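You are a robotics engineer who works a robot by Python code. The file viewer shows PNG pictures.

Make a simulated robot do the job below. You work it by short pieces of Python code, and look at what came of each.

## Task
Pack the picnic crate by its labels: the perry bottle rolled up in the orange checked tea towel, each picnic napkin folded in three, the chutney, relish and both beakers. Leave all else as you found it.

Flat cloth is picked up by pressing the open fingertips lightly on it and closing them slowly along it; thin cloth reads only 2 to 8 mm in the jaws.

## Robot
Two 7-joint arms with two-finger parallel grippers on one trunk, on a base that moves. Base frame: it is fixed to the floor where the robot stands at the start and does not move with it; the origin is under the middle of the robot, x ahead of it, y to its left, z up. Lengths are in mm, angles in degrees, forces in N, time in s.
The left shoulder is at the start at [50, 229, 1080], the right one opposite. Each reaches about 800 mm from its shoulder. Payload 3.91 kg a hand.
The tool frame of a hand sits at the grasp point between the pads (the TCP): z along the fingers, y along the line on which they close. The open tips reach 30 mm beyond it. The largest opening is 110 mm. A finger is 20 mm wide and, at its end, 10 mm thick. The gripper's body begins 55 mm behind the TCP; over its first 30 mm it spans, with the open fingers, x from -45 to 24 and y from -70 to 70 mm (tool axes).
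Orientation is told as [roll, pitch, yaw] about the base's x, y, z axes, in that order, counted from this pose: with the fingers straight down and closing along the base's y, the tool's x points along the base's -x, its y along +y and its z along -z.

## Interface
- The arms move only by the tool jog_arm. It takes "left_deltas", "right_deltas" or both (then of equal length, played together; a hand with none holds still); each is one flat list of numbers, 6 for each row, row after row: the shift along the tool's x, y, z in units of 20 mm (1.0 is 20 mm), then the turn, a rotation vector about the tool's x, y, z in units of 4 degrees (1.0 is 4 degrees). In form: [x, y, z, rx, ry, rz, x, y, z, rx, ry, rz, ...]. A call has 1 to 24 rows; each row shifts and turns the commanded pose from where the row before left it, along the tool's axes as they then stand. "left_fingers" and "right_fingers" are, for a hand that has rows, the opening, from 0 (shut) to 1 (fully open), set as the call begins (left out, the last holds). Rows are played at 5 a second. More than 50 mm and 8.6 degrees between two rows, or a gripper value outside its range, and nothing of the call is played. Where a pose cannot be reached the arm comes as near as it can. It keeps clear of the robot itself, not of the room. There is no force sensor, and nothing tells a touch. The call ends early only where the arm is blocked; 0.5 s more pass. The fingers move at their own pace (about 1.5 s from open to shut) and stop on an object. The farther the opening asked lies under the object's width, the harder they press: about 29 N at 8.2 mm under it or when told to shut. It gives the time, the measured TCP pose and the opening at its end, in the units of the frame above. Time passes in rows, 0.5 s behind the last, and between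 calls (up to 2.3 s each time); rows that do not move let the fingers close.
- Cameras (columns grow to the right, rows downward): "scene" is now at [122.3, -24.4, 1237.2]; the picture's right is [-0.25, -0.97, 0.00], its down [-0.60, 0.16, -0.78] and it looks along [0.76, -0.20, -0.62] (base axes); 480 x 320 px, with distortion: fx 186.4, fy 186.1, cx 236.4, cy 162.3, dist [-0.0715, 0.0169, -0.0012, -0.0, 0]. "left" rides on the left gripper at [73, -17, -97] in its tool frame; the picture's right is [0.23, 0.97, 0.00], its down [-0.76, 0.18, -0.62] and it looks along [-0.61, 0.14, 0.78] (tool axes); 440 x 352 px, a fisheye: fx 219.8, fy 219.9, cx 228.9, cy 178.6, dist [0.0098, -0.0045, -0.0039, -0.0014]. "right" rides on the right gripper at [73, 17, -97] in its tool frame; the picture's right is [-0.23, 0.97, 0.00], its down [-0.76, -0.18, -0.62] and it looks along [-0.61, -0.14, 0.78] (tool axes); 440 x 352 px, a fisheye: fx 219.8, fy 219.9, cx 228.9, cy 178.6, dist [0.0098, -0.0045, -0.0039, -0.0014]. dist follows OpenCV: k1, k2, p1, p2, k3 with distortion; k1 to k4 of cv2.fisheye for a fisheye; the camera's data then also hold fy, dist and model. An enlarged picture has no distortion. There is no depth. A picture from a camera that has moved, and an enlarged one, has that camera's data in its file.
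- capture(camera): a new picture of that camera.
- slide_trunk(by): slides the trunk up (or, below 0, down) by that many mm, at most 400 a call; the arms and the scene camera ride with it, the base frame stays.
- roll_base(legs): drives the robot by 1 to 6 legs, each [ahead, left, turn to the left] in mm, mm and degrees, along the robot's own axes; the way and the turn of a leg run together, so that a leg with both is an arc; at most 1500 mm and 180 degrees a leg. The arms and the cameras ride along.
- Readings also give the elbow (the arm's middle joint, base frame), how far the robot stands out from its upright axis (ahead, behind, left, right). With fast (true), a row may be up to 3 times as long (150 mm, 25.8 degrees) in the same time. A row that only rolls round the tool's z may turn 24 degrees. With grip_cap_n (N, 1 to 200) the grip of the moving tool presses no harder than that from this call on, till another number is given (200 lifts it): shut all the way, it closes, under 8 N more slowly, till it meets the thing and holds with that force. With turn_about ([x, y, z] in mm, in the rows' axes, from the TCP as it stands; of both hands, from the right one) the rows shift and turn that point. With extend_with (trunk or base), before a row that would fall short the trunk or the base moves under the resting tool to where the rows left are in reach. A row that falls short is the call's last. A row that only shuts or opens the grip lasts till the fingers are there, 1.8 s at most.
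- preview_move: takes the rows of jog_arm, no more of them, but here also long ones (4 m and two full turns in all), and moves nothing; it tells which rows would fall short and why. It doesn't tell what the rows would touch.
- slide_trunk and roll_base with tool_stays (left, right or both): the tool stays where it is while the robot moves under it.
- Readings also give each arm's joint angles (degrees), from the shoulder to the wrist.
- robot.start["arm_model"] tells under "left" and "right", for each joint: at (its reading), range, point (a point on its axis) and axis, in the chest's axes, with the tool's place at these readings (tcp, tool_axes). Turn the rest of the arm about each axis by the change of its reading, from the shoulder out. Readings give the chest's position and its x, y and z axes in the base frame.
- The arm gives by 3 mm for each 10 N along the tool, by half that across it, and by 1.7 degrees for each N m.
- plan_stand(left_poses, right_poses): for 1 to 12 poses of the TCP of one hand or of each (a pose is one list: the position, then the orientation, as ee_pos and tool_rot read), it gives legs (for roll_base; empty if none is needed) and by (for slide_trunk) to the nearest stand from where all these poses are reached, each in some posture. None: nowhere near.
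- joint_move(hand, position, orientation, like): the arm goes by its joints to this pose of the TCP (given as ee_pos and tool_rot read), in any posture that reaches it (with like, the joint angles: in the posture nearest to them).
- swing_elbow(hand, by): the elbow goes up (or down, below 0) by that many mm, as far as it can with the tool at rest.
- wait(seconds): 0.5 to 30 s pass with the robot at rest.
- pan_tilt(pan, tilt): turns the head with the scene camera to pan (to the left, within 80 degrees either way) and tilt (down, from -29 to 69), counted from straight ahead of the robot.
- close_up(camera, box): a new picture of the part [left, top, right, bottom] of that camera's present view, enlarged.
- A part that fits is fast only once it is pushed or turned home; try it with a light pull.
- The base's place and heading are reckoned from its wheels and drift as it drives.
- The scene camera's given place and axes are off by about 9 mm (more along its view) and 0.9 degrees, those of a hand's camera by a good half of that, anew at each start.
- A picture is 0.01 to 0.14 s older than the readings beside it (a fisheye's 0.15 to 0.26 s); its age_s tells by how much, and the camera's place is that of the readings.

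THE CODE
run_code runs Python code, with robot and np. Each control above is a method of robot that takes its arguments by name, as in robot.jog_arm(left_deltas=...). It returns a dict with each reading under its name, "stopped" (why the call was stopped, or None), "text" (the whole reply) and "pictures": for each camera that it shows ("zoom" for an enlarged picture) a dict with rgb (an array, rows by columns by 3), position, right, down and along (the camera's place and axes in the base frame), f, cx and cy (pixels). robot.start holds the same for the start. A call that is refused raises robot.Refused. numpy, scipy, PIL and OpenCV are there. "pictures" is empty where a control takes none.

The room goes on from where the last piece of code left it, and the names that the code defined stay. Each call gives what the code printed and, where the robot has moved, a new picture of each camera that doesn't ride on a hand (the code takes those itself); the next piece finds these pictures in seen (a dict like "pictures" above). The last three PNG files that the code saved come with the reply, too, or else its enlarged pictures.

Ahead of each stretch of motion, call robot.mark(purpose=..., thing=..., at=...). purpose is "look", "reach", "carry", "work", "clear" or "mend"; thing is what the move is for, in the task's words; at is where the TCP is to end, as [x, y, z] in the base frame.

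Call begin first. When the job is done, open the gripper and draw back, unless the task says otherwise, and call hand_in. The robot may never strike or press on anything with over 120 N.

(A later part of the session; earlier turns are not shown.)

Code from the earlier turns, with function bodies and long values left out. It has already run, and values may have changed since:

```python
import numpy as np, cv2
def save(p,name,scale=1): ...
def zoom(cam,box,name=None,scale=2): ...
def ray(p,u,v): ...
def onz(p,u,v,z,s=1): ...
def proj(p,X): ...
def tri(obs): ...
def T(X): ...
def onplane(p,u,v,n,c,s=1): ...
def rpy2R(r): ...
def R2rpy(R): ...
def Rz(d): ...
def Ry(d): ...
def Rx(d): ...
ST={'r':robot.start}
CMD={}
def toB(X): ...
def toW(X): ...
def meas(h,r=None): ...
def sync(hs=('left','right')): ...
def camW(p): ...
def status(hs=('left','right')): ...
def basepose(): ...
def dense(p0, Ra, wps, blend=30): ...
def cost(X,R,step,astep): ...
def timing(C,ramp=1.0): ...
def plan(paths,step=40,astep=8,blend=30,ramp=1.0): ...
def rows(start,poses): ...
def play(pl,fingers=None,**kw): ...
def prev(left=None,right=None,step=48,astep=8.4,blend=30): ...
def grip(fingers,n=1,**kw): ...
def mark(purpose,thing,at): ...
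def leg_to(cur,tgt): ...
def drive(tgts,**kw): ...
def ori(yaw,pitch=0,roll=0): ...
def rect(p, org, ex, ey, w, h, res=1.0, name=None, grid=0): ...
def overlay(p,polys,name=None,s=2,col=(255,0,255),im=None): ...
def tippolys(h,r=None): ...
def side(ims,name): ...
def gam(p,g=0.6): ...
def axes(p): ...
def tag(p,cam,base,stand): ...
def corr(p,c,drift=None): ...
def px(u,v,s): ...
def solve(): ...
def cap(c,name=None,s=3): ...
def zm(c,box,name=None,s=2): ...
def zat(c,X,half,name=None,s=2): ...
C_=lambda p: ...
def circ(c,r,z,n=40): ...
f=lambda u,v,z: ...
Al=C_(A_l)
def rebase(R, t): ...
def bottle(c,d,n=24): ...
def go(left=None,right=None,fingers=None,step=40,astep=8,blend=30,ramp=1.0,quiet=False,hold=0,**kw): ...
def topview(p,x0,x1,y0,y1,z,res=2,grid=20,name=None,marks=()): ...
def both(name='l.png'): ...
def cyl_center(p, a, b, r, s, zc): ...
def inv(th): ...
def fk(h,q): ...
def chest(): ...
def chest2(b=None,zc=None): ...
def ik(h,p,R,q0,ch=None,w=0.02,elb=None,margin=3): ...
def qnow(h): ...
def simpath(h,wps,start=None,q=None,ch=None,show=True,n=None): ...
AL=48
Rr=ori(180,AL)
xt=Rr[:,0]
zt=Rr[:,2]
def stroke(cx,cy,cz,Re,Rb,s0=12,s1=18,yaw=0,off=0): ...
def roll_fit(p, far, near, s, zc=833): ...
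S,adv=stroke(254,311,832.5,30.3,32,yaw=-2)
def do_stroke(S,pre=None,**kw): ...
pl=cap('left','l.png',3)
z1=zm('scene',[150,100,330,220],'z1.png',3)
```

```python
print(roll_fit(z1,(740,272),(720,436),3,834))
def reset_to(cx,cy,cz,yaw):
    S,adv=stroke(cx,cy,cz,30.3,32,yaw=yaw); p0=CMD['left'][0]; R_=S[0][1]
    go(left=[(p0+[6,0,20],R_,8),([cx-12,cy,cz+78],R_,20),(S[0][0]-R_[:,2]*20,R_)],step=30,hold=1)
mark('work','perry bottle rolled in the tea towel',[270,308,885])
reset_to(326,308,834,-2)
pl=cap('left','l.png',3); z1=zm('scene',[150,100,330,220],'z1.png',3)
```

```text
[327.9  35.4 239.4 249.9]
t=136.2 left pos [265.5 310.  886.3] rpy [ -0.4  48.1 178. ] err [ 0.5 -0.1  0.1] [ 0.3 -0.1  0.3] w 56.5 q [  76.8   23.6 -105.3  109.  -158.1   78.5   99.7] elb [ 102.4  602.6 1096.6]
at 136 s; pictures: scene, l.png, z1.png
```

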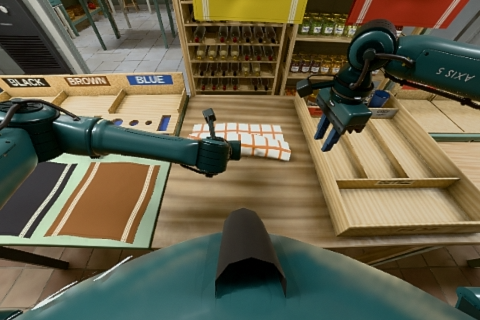

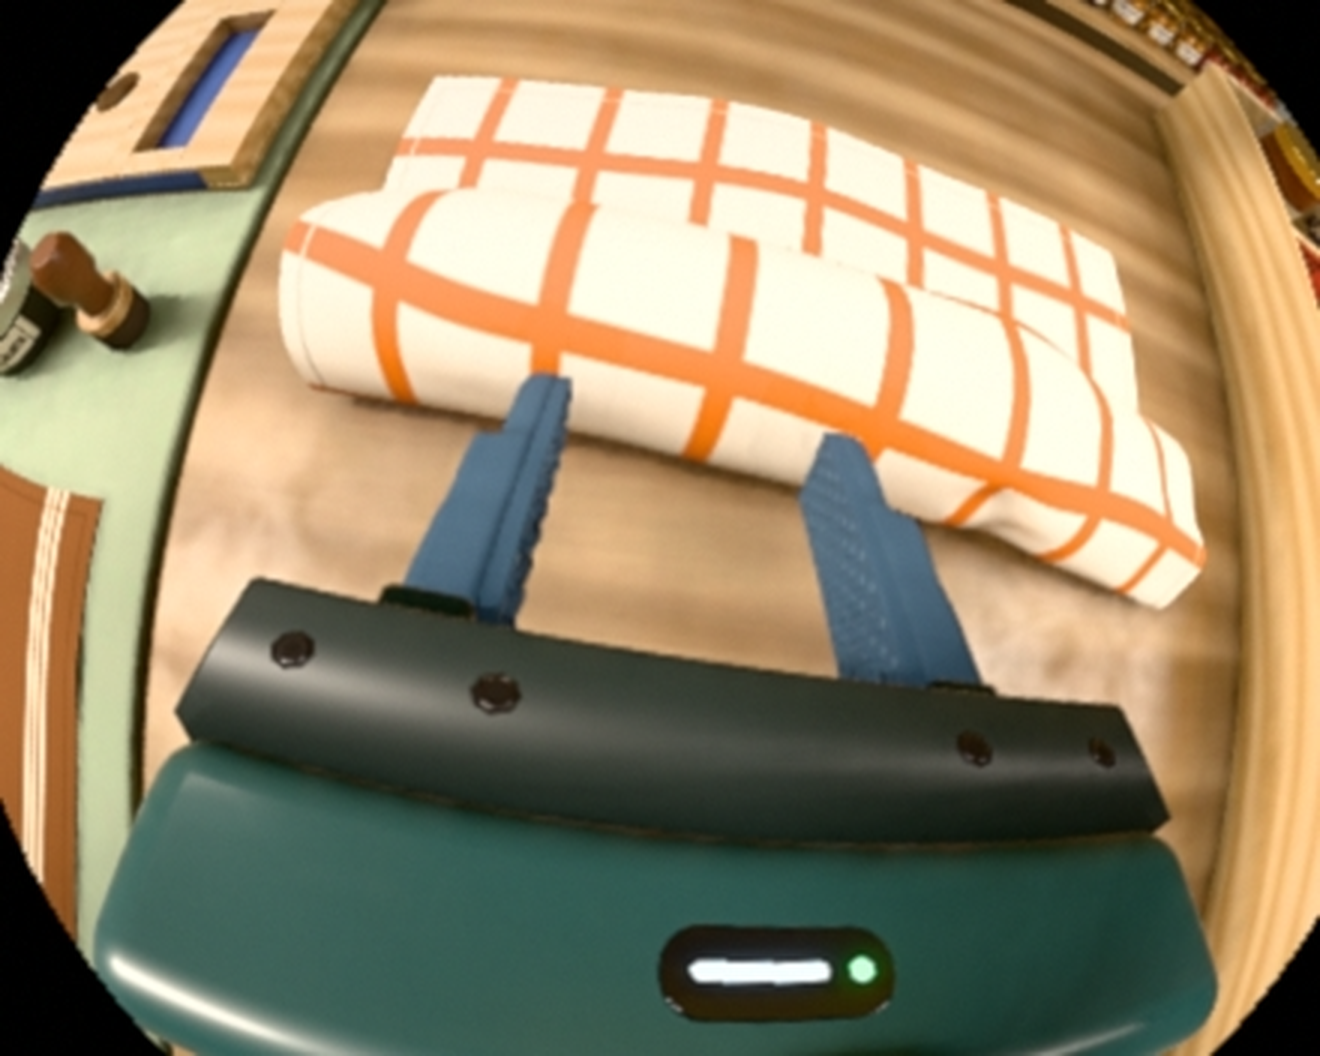

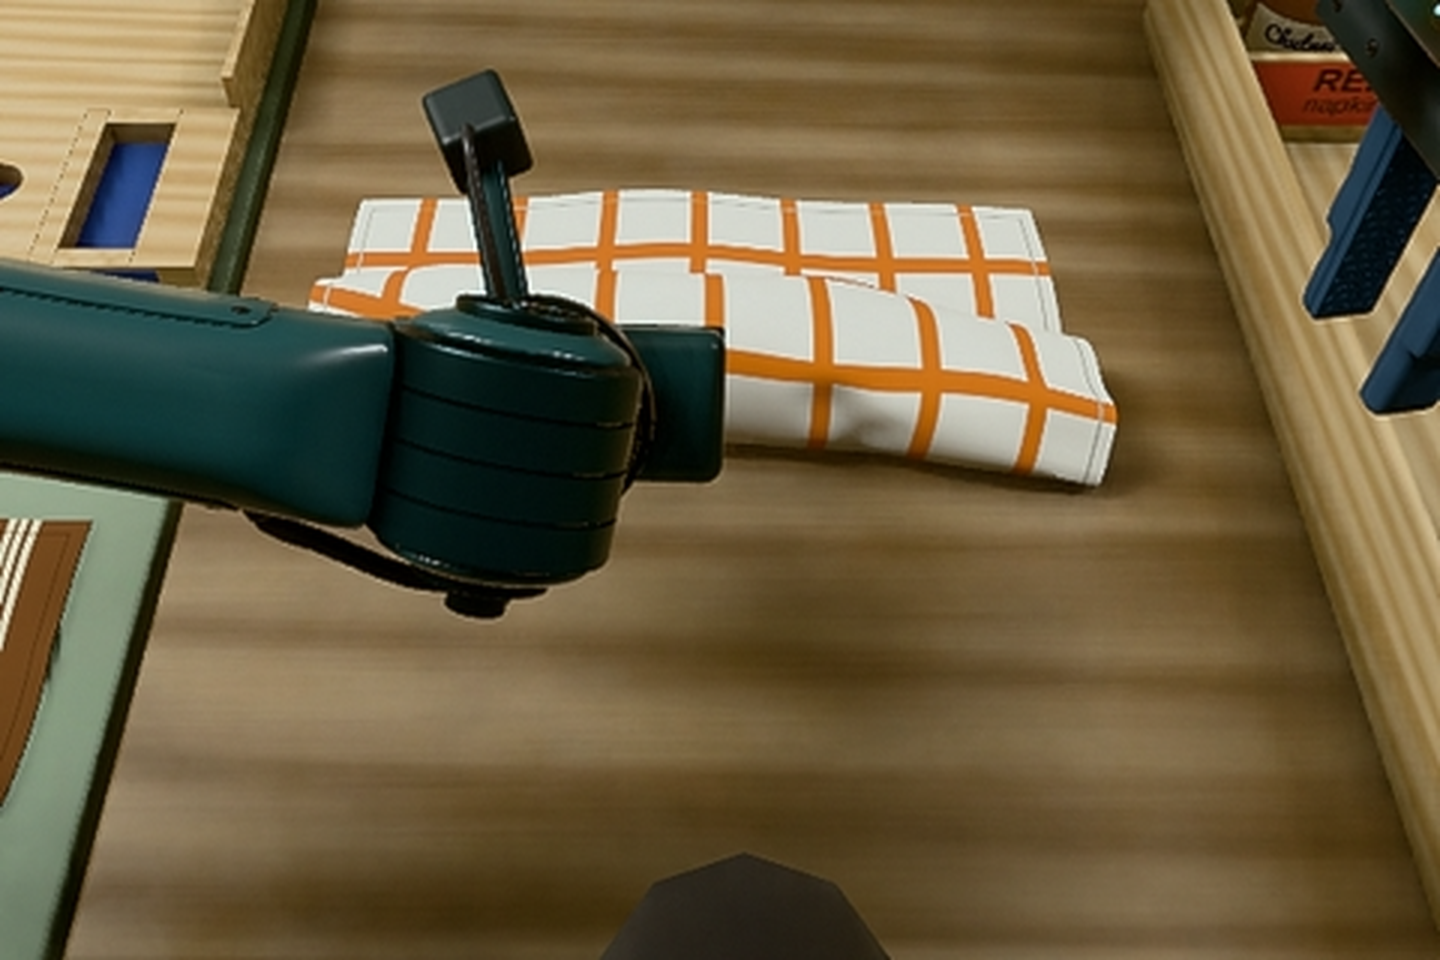

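```python
a=roll_fit(pl,(600,204),(600,436),3,834);b=roll_fit(pl,(760,241),(700,461),3,834); print(a,b)
cx=(a[0]+b[0])/2
S,adv=stroke(cx,308,834,30.5,33,yaw=-2)
mark('work','perry bottle rolled in the tea towel',S[-1][0])
do_stroke(S)
z1=zm('scene',[150,90,330,210],'z1.png',3)
reset_to(cx+76,305,834,-2)
pl=cap('left','l.png',3); z2=zm('scene',[150,90,330,210],'z2.png',3)
```

```text
[331.8  33.9 340.3 327.1] [329.2  34.  287.4 298.4]
t=139.3 left pos [431.2 304.1 871.1] rpy [ -0.2  48.  177.9] err [ 0.8 -0.4 -1. ] [ 0.1 -0.   0. ] w 56.5 q [  77.    11.1 -102.5   66.1 -146.8   52.2   81. ] elb [ 118.   536.3 1097.5]
t=141.0 left pos [345.  306.6 890.8] rpy [  0.   48.7 178.2] err [-0.5 -0.5  4.6] [-0.  -0.7  0.2] w 56.5 q [  78.5   20.  -103.5   92.2 -153.5   66.7   92.2] elb [ 114.7  583.1 1105.1]
at 141 s; pictures: scene, z1.png, l.png, z2.png
```

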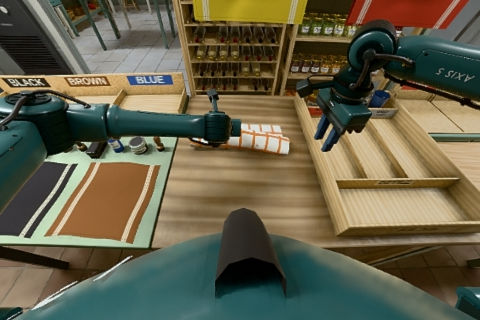

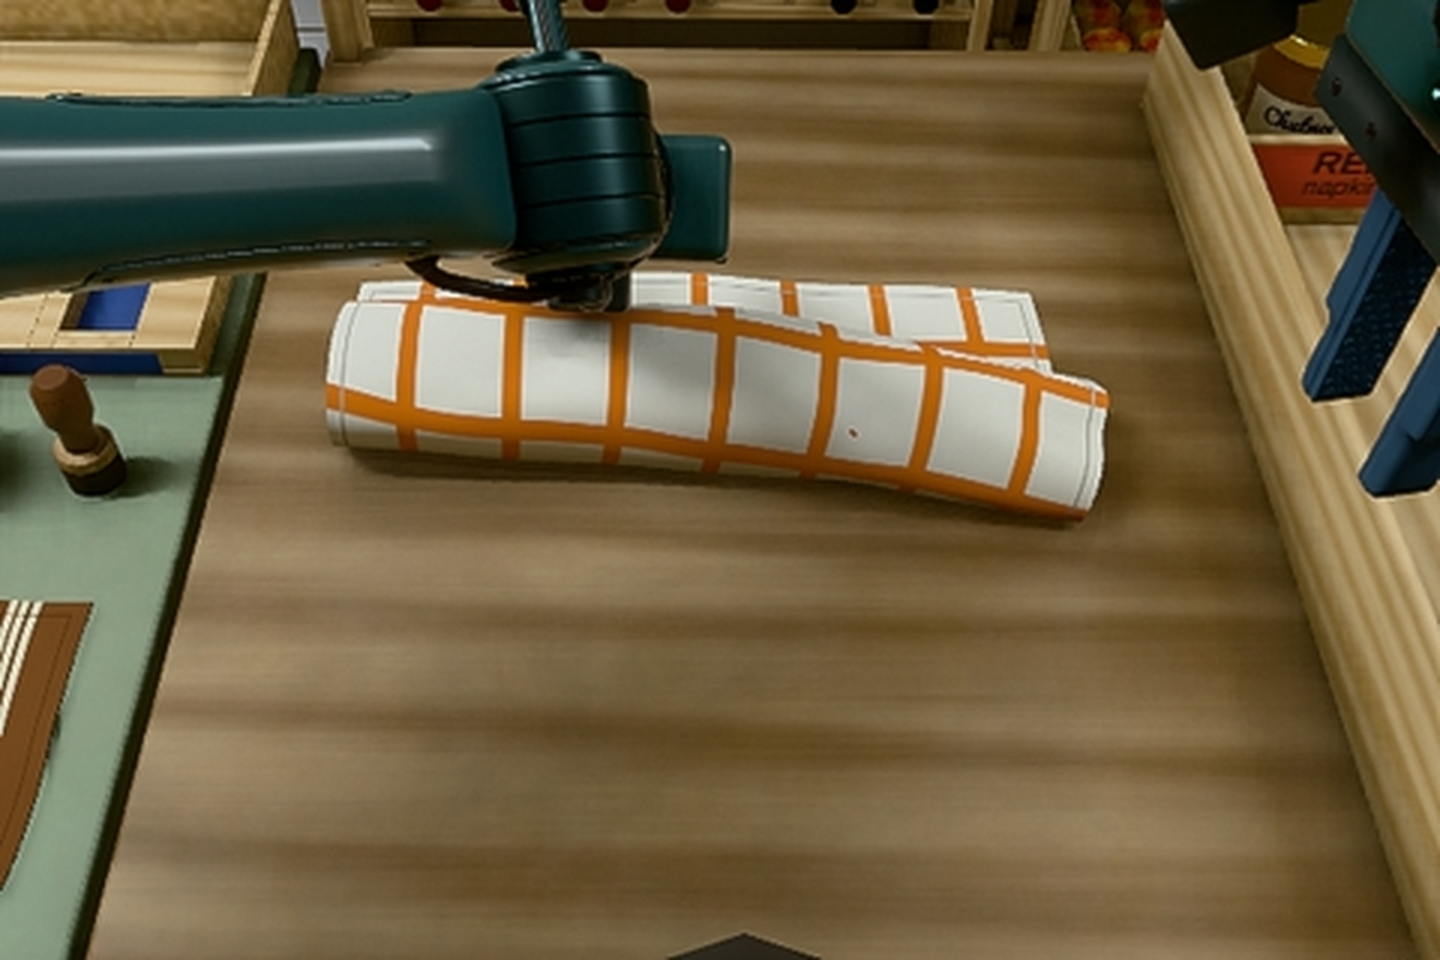

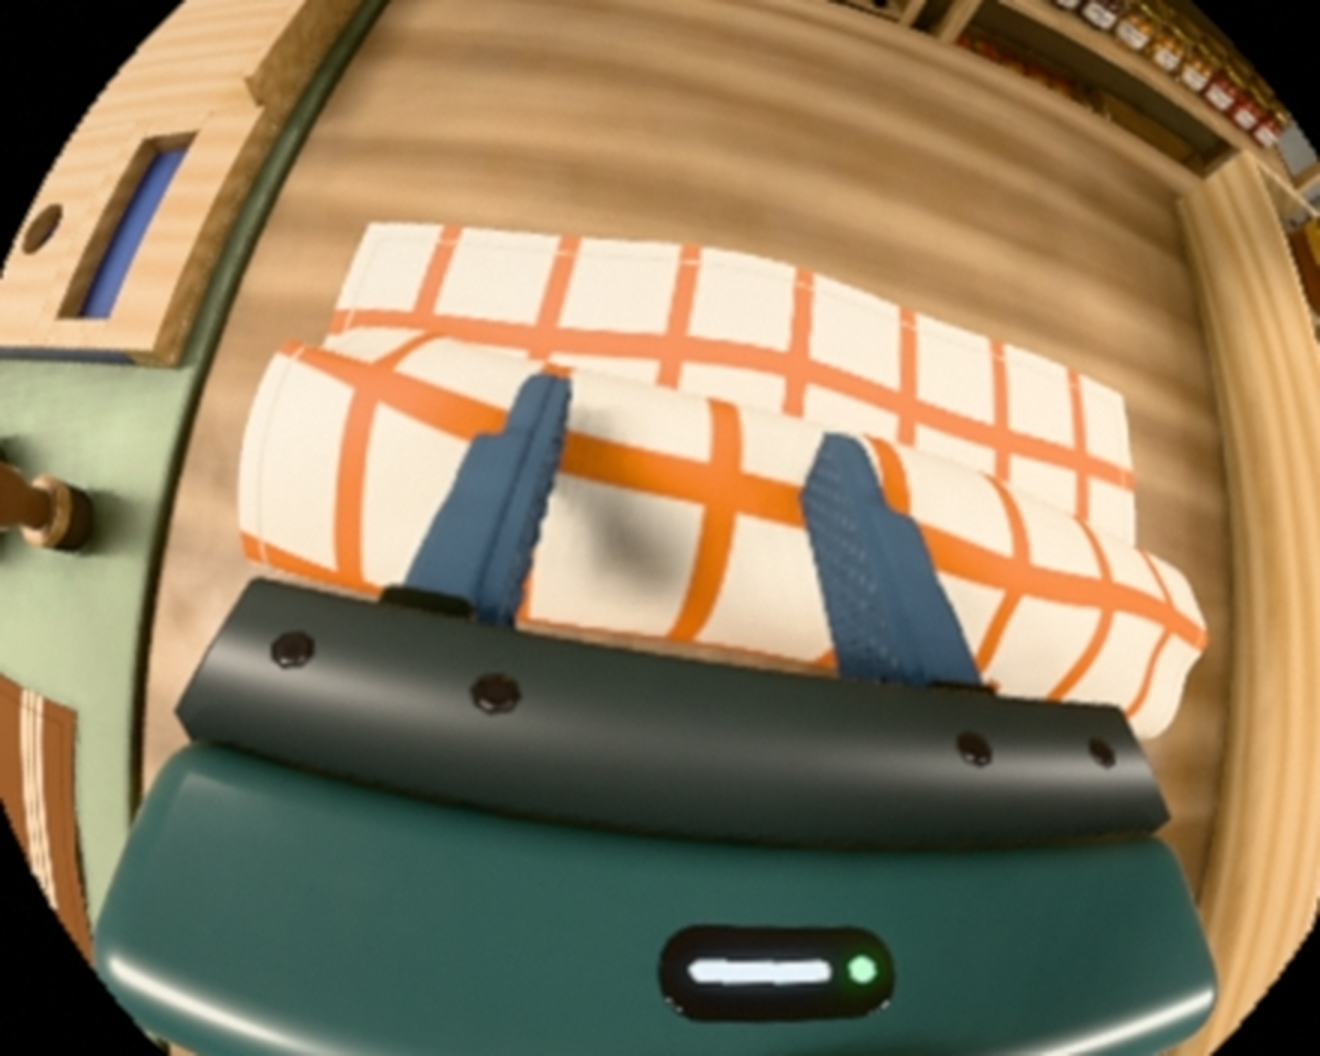

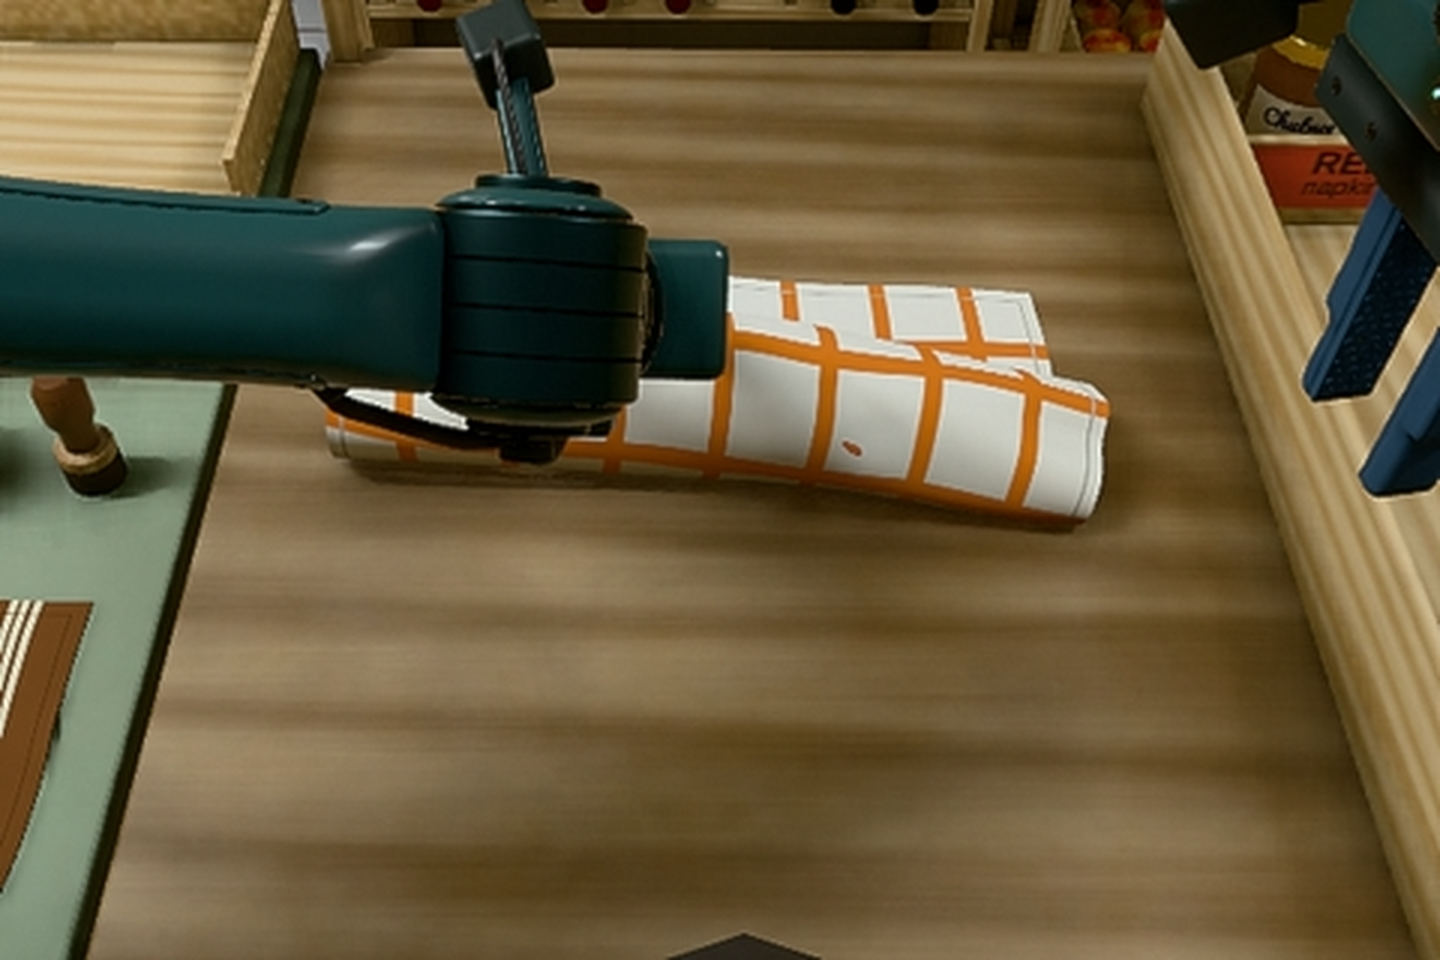

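```python
pl=cap('left')
a=roll_fit(pl,(700,397),(650,636),3,832); b=roll_fit(z1,(660,303),(660,468),3,832); c=roll_fit(z2,(740,313),(740,480),3,832); print(a,b,c)
p_,R_=meas('left'); print('edge',p_+R_@[-10,0,30])
```

```text
[358.5  34.2 296.5 302.3] [360.   36.6 276.2 275.1] [353.   36.9 238.7 241.1]
edge [361.  306.1 863.5]
at 141 s; pictures: none, as the robot has not moved
```

```python
def stroke(cx,cy,cz,Re,Rb,s0=12,s1=18,yaw=0,f0=None):
    P=[]; a=np.radians(AL); Q=Rz(yaw); R_=Q@Rr
    if f0 is None: seq=[(-a,s,0) for s in np.linspace(s0,0,4)]+[(f,0,0) for f in np.linspace(-a,np.pi/2-a,12)[1:]]; fs=-a
    else: s0=0; fs=np.radians(f0); seq=[(f,0,0) for f in np.linspace(fs,np.pi/2-a,8)]
    if s1>0: seq+=[(np.pi/2-a,0,s) for s in np.linspace(0,s1,4)[1:]]
    for f,sa,sb in seq:
        th=(s0-sa+sb)/Rb+(f-fs); n=np.array([np.sin(f),0,np.cos(f)])
        E=np.array([Rb*th,0,0])+Re*n-sa*xt+sb*zt
        P.append((np.array([cx,cy,cz])+Q@(E-30*zt+10*xt),R_,0))
    return P,Rb*th
S,adv=stroke(358,307,832,27.8,32,s1=22,yaw=-2,f0=6); print(adv,S[0][0],CMD['left'][0])
mark('work','perry bottle rolled in the tea towel',S[-1][0])
do_stroke(S[1:])
z1=zm('scene',[150,90,330,210],'z1.png',3); pl=cap('left','l.png',2)
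```

```text
42.106192982974676 [345.3 307.4 887.2] [345.5 307.1 886.2]
t=142.5 left pos [420.5 303.1 868.1] rpy [ -0.5  48.3 177.6] err [ 1.1 -1.8  2.7] [ 0.3 -0.3 -0. ] w 56.5 q [  76.2   12.3 -102.    69.3 -149.2   54.1   82.6] elb [ 117.5  540.7 1091.6]
at 143 s; pictures: scene, z1.png, l.png
```

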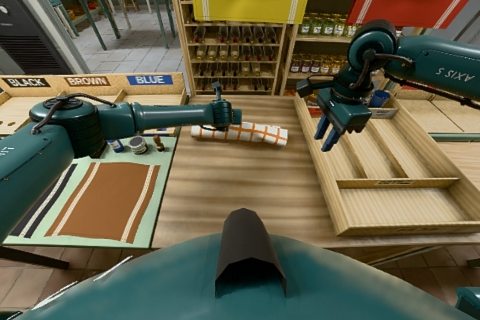

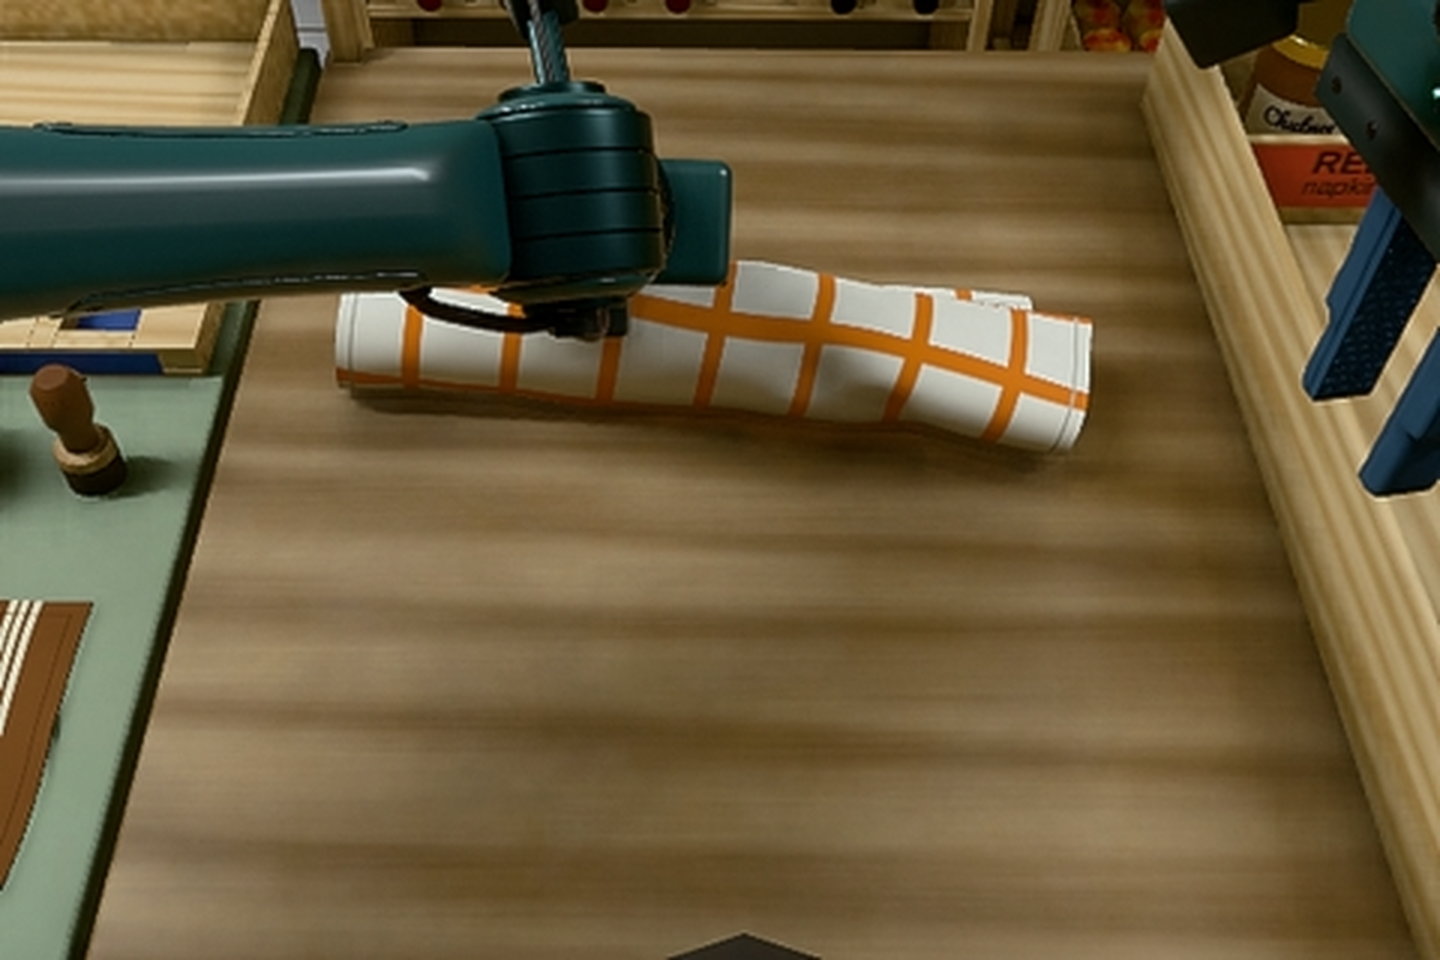

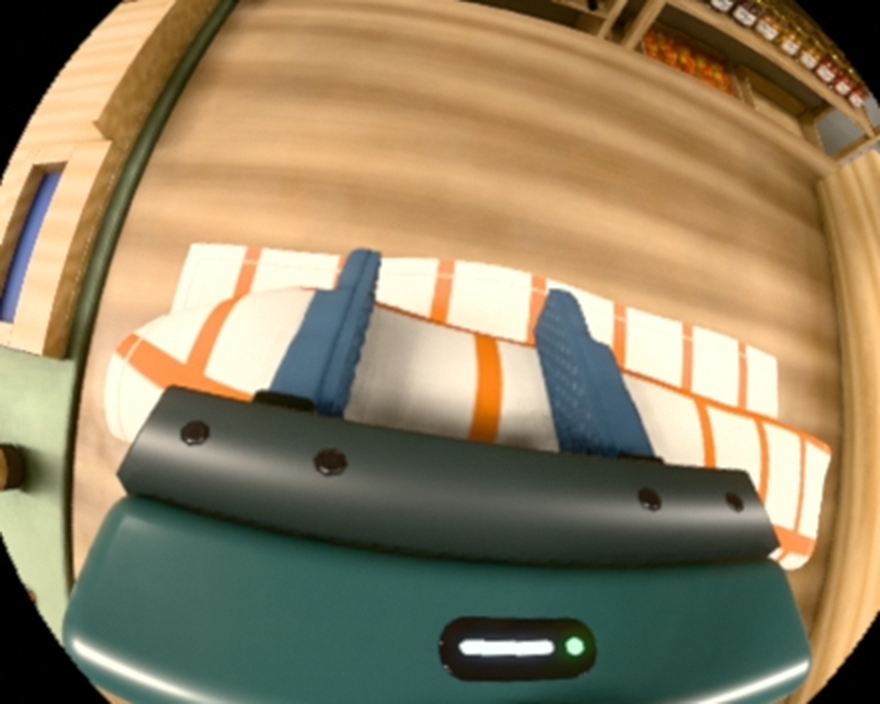

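```python
print(roll_fit(z1,(740,262),(720,410),3,832))
reset_to(396,304,832,-3)
pl=cap('left','l.png',3); z2=zm('scene',[150,90,330,210],'z2.png',2)
```

```text
[392.1  33.7 237.8 248.9]
t=144.1 left pos [335.3 307.7 881.8] rpy [ -0.1  48.  177.1] err [ 0.2  0.5 -2.4] [ 0.1 -0.   0.2] w 56.5 q [  78.2   20.8 -104.3   93.9 -153.8   66.4   92.5] elb [ 109.2  589.1 1106.7]
at 144 s; pictures: scene, l.png, z2.png
```

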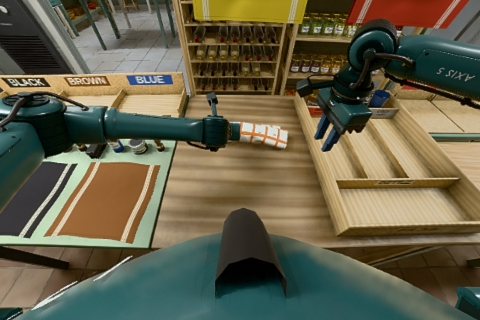

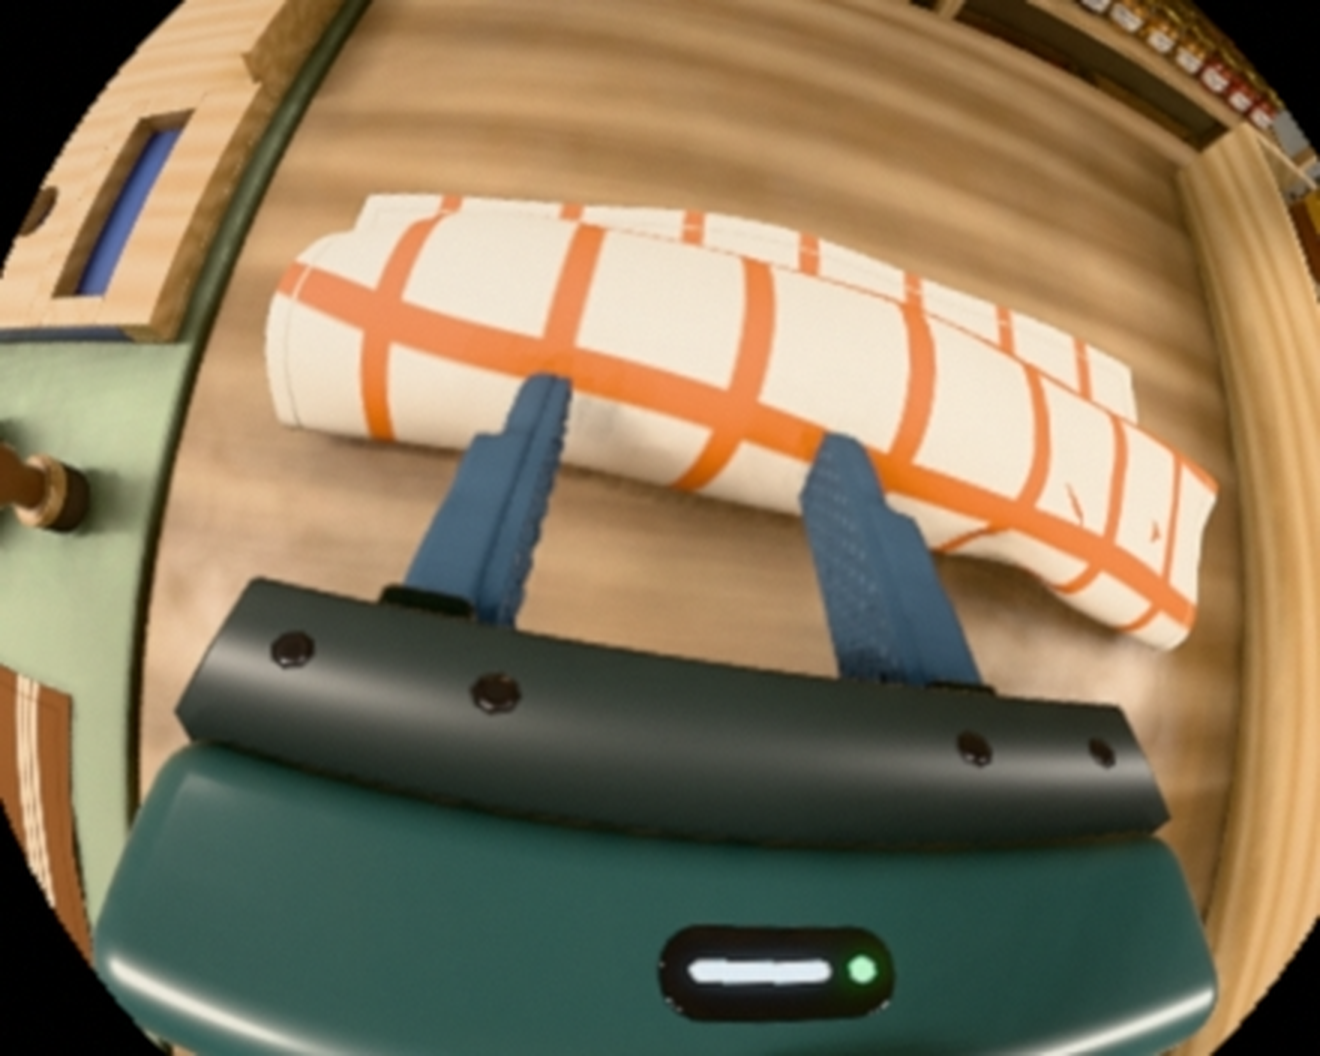

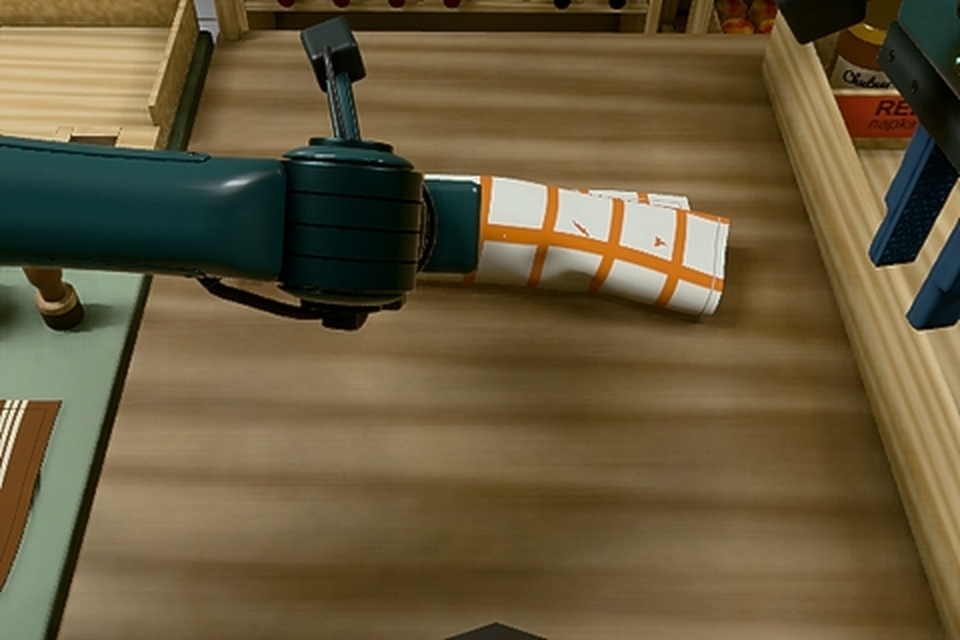

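```python
a=roll_fit(pl,(600,225),(600,474),3,832);b=roll_fit(pl,(780,263),(700,493),3,832); print(a,b)
cx=(a[0]+b[0])/2
S,adv=stroke(cx,303,832,27.8,32,s0=14,s1=26,yaw=-2); print(cx,adv)
mark('work','perry bottle rolled in the tea towel',S[-1][0])
do_stroke(S)
z1=zm('scene',[150,70,330,190],'z1.png',3); pl=cap('left','l.png',2)
```

```text
[393.1  35.1 335.1 323.5] [391.4  34.8 277.7 295.9]
392.25059149402307 90.26548245743669
t=147.2 left pos [507.4 297.4 866.4] rpy [  0.1  48.2 178.3] err [ 2.6 -1.7  3.6] [-0.1 -0.2  0.2] w 56.5 q [  73.8   -6.7  -98.5   24.1 -130.7   35.5   55.6] elb [ 112.5  436.1 1082.4]
at 147 s; pictures: scene, z1.png, l.png
```

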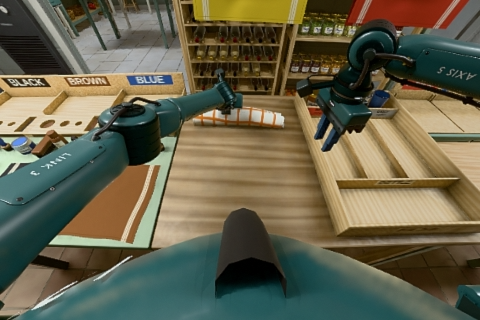

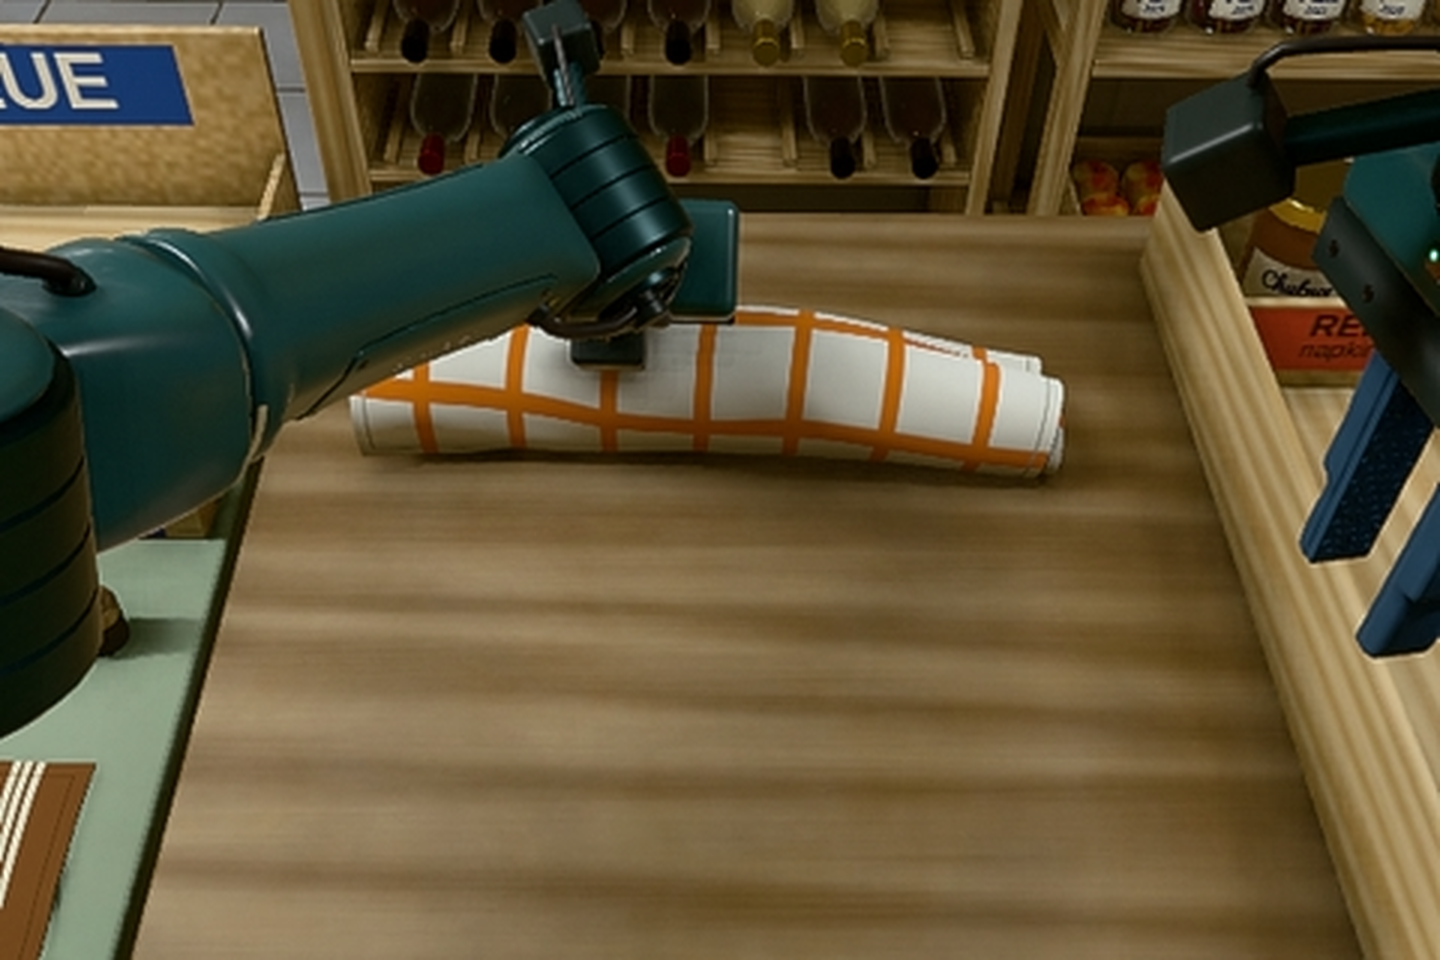

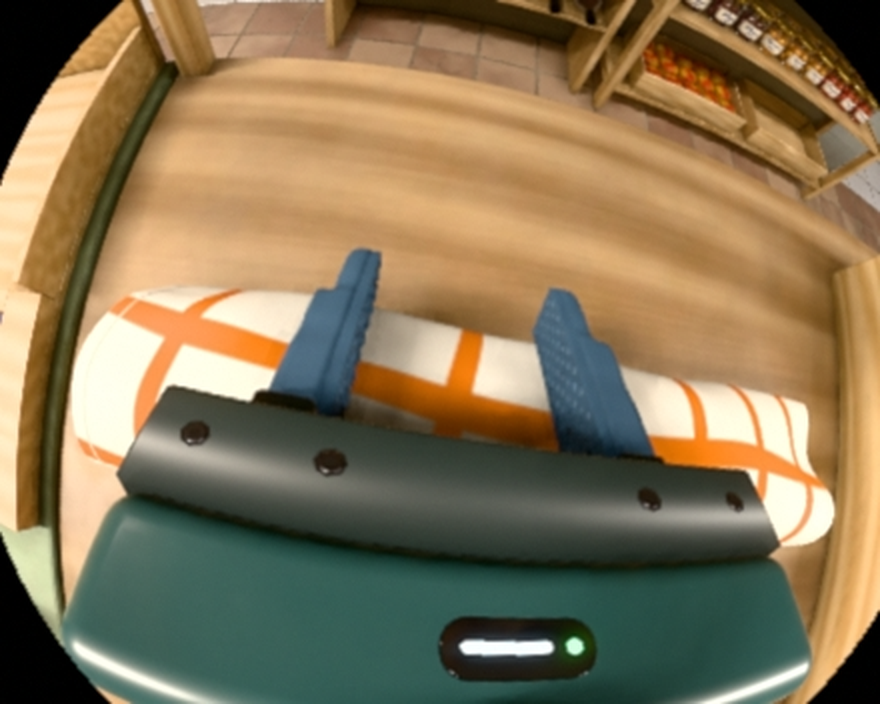

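```python
def robray(p,u,v,b,hd,mirror=False):
    o,d=ray(p,*px(u,v,3)); o=Rz(-hd)@(o-b); d=Rz(-hd)@d
    if mirror: o=o*[1,-1,1]; d=d*[1,-1,1]
    return o,d
def inter(rs):
    A=sum(np.eye(3)-np.outer(d,d) for o,d in rs); bb=sum((np.eye(3)-np.outer(d,d))@o for o,d in rs); X=np.linalg.solve(A,bb); return X,[np.linalg.norm(np.cross(X-o,d)).round(1) for o,d in rs]
b=np.array([27.7,289,0])
print('joint1',inter([robray(Al,978,310,b,-28.5),robray(Al,1180,230,b,-28.5,True)]))
print('bulge',inter([robray(Al,1085,490,b,-28.5),robray(Al,1275,385,b,-28.5,True)]))
print('bulge end',inter([robray(Al,1100,555,b,-28.5),robray(Al,1300,450,b,-28.5,True)]))
for yy in (0,60,120,180): print(yy,[ (lambda o,d:o+d*(yy-o[1])/d[1])(*robray(Al,*q,b,-28.5)) for q in [(1148,712),(1200,640),(1320,565),(1140,670)]])
Z=zm('scene',[170,0,480,100],'z1.png',3)
cap('right','r.png',2); save(Al,'l.png',3)
```

```text
joint1 (array([162.8, 142. , 429.2]), [np.float64(0.8), np.float64(0.8)])
bulge (array([ 40.2, 131.5, 607.5]), [np.float64(6.7), np.float64(6.7)])
bulge end (array([-18.1, 138.3, 646.6]), [np.float64(2.3), np.float64(2.3)])
0 [array([-641.6,    0. ,  522.2]), array([-254.3,    0. ,  651.7]), array([ 54.3,   0. , 820.7]), array([-560.4,    0. ,  479.1])]
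60 [array([-427.3,   60. ,  626.7]), array([-113.2,   60. ,  731.7]), array([137. ,  60. , 868.8]), array([-361.4,   60. ,  591.7])]
120 [array([-213. ,  120. ,  731.3]), array([ 27.9, 120. , 811.8]), array([219.8, 120. , 916.9]), array([-162.5,  120. ,  704.4])]
180 [array([  1.3, 180. , 835.8]), array([169. , 180. , 891.8]), array([302.6, 180. , 965. ]), array([ 36.4, 180. , 817.1])]
at 147 s; pictures: z1.png, r.png, l.png
```

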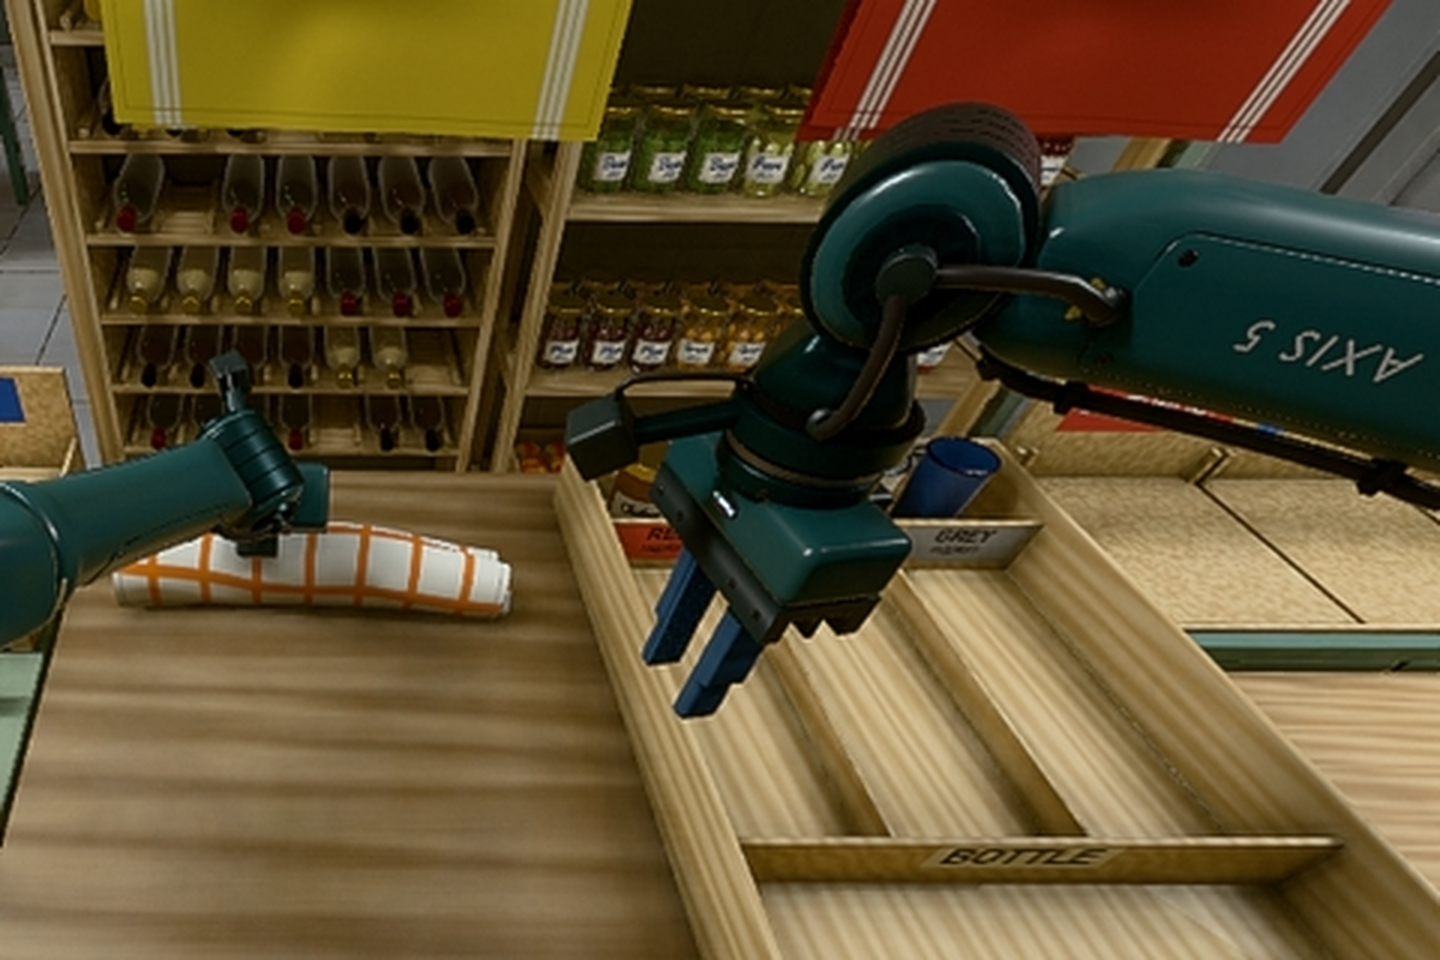

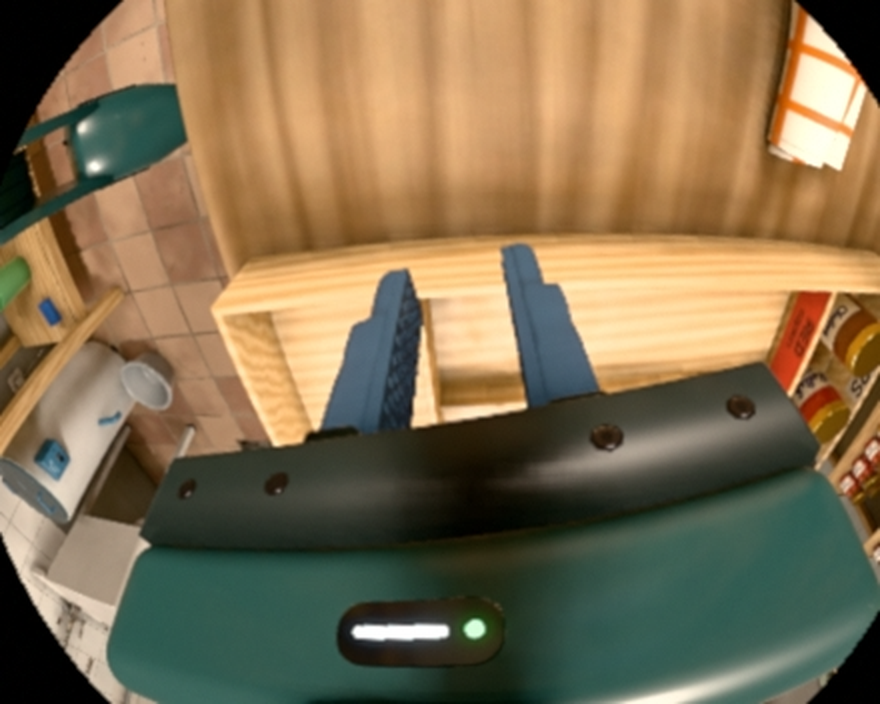

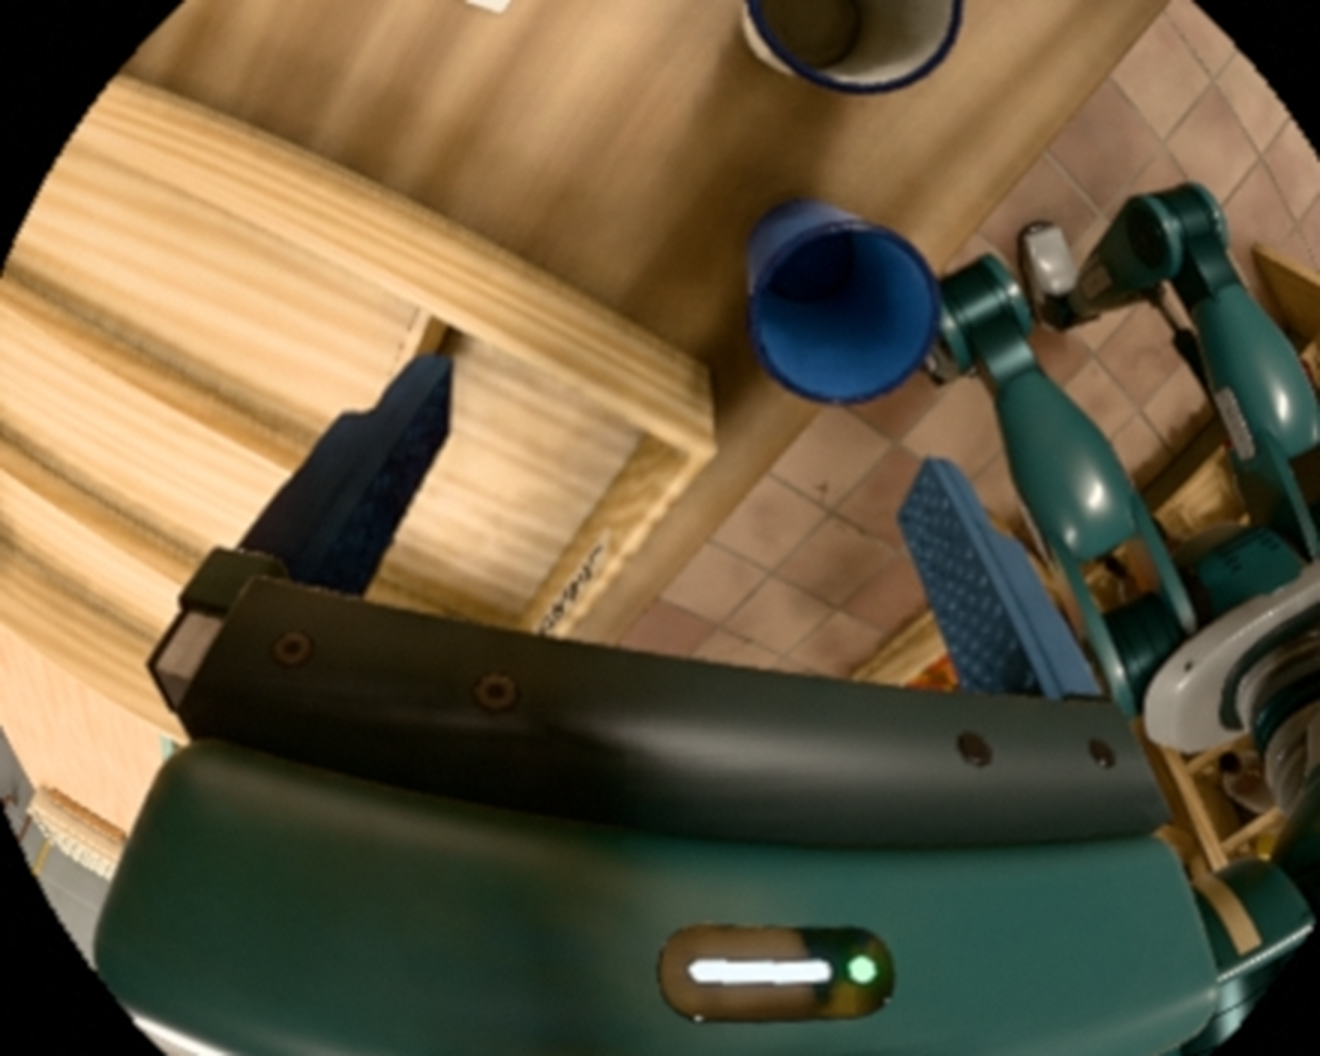

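```python
Rp=Ry(-14)@ori(88)
mark('reach','perry bottle rolled in the tea towel',[475,280,846])
go(left=[([503,297,898],CMD['left'][1],12),([425,295,925],Ry(-33)@ori(110))],fingers={'left':96},step=35,astep=8.4)
drive([(-228,170,0),(-165,70,0)],tool_stays='left')
status()
ST['r']=robot.pan_tilt(pan=10,tilt=40)
p=cap('scene','s.png'); pl=cap('left','l.png',2)
```

```text
t=149.9 left pos [425.4 294.5 924.3] rpy [-31.6  10.5 106.7] err [ 0.4 -0.5 -0.7] [ 0.3 -0.1 -0.2] w 96.5 q [  89.1    7.  -106.6   60.8 -113.5   57.7   -4.5] elb [ 128.6  511.6 1158.1]
base [-165.8   68.8    0.2] None [656.0, 295.0, 496.0, 516.0]
t=155.2 left pos [424.4 292.7 924.8] rpy [-31.5  10.7 107. ] err [0. 0. 0.] [0. 0. 0.] w 96.5 q [  94.7   42.5 -112.4   93.8 -119.5   52.6   -4.3] elb [ 125.1  496.  1179.4]
t=155.2 right pos [ 262.6 -134.2  999.6] rpy [  0.   -0.2 -80.2] err [0. 0. 0.] [0. 0. 0.] w 29.7 q [ 92.9  50.6 -90.  110.6 -87.6  91.6 -39.7] elb [ 100.6 -384.9 1179.4]
at 156 s; pictures: scene, s.png, l.png
```

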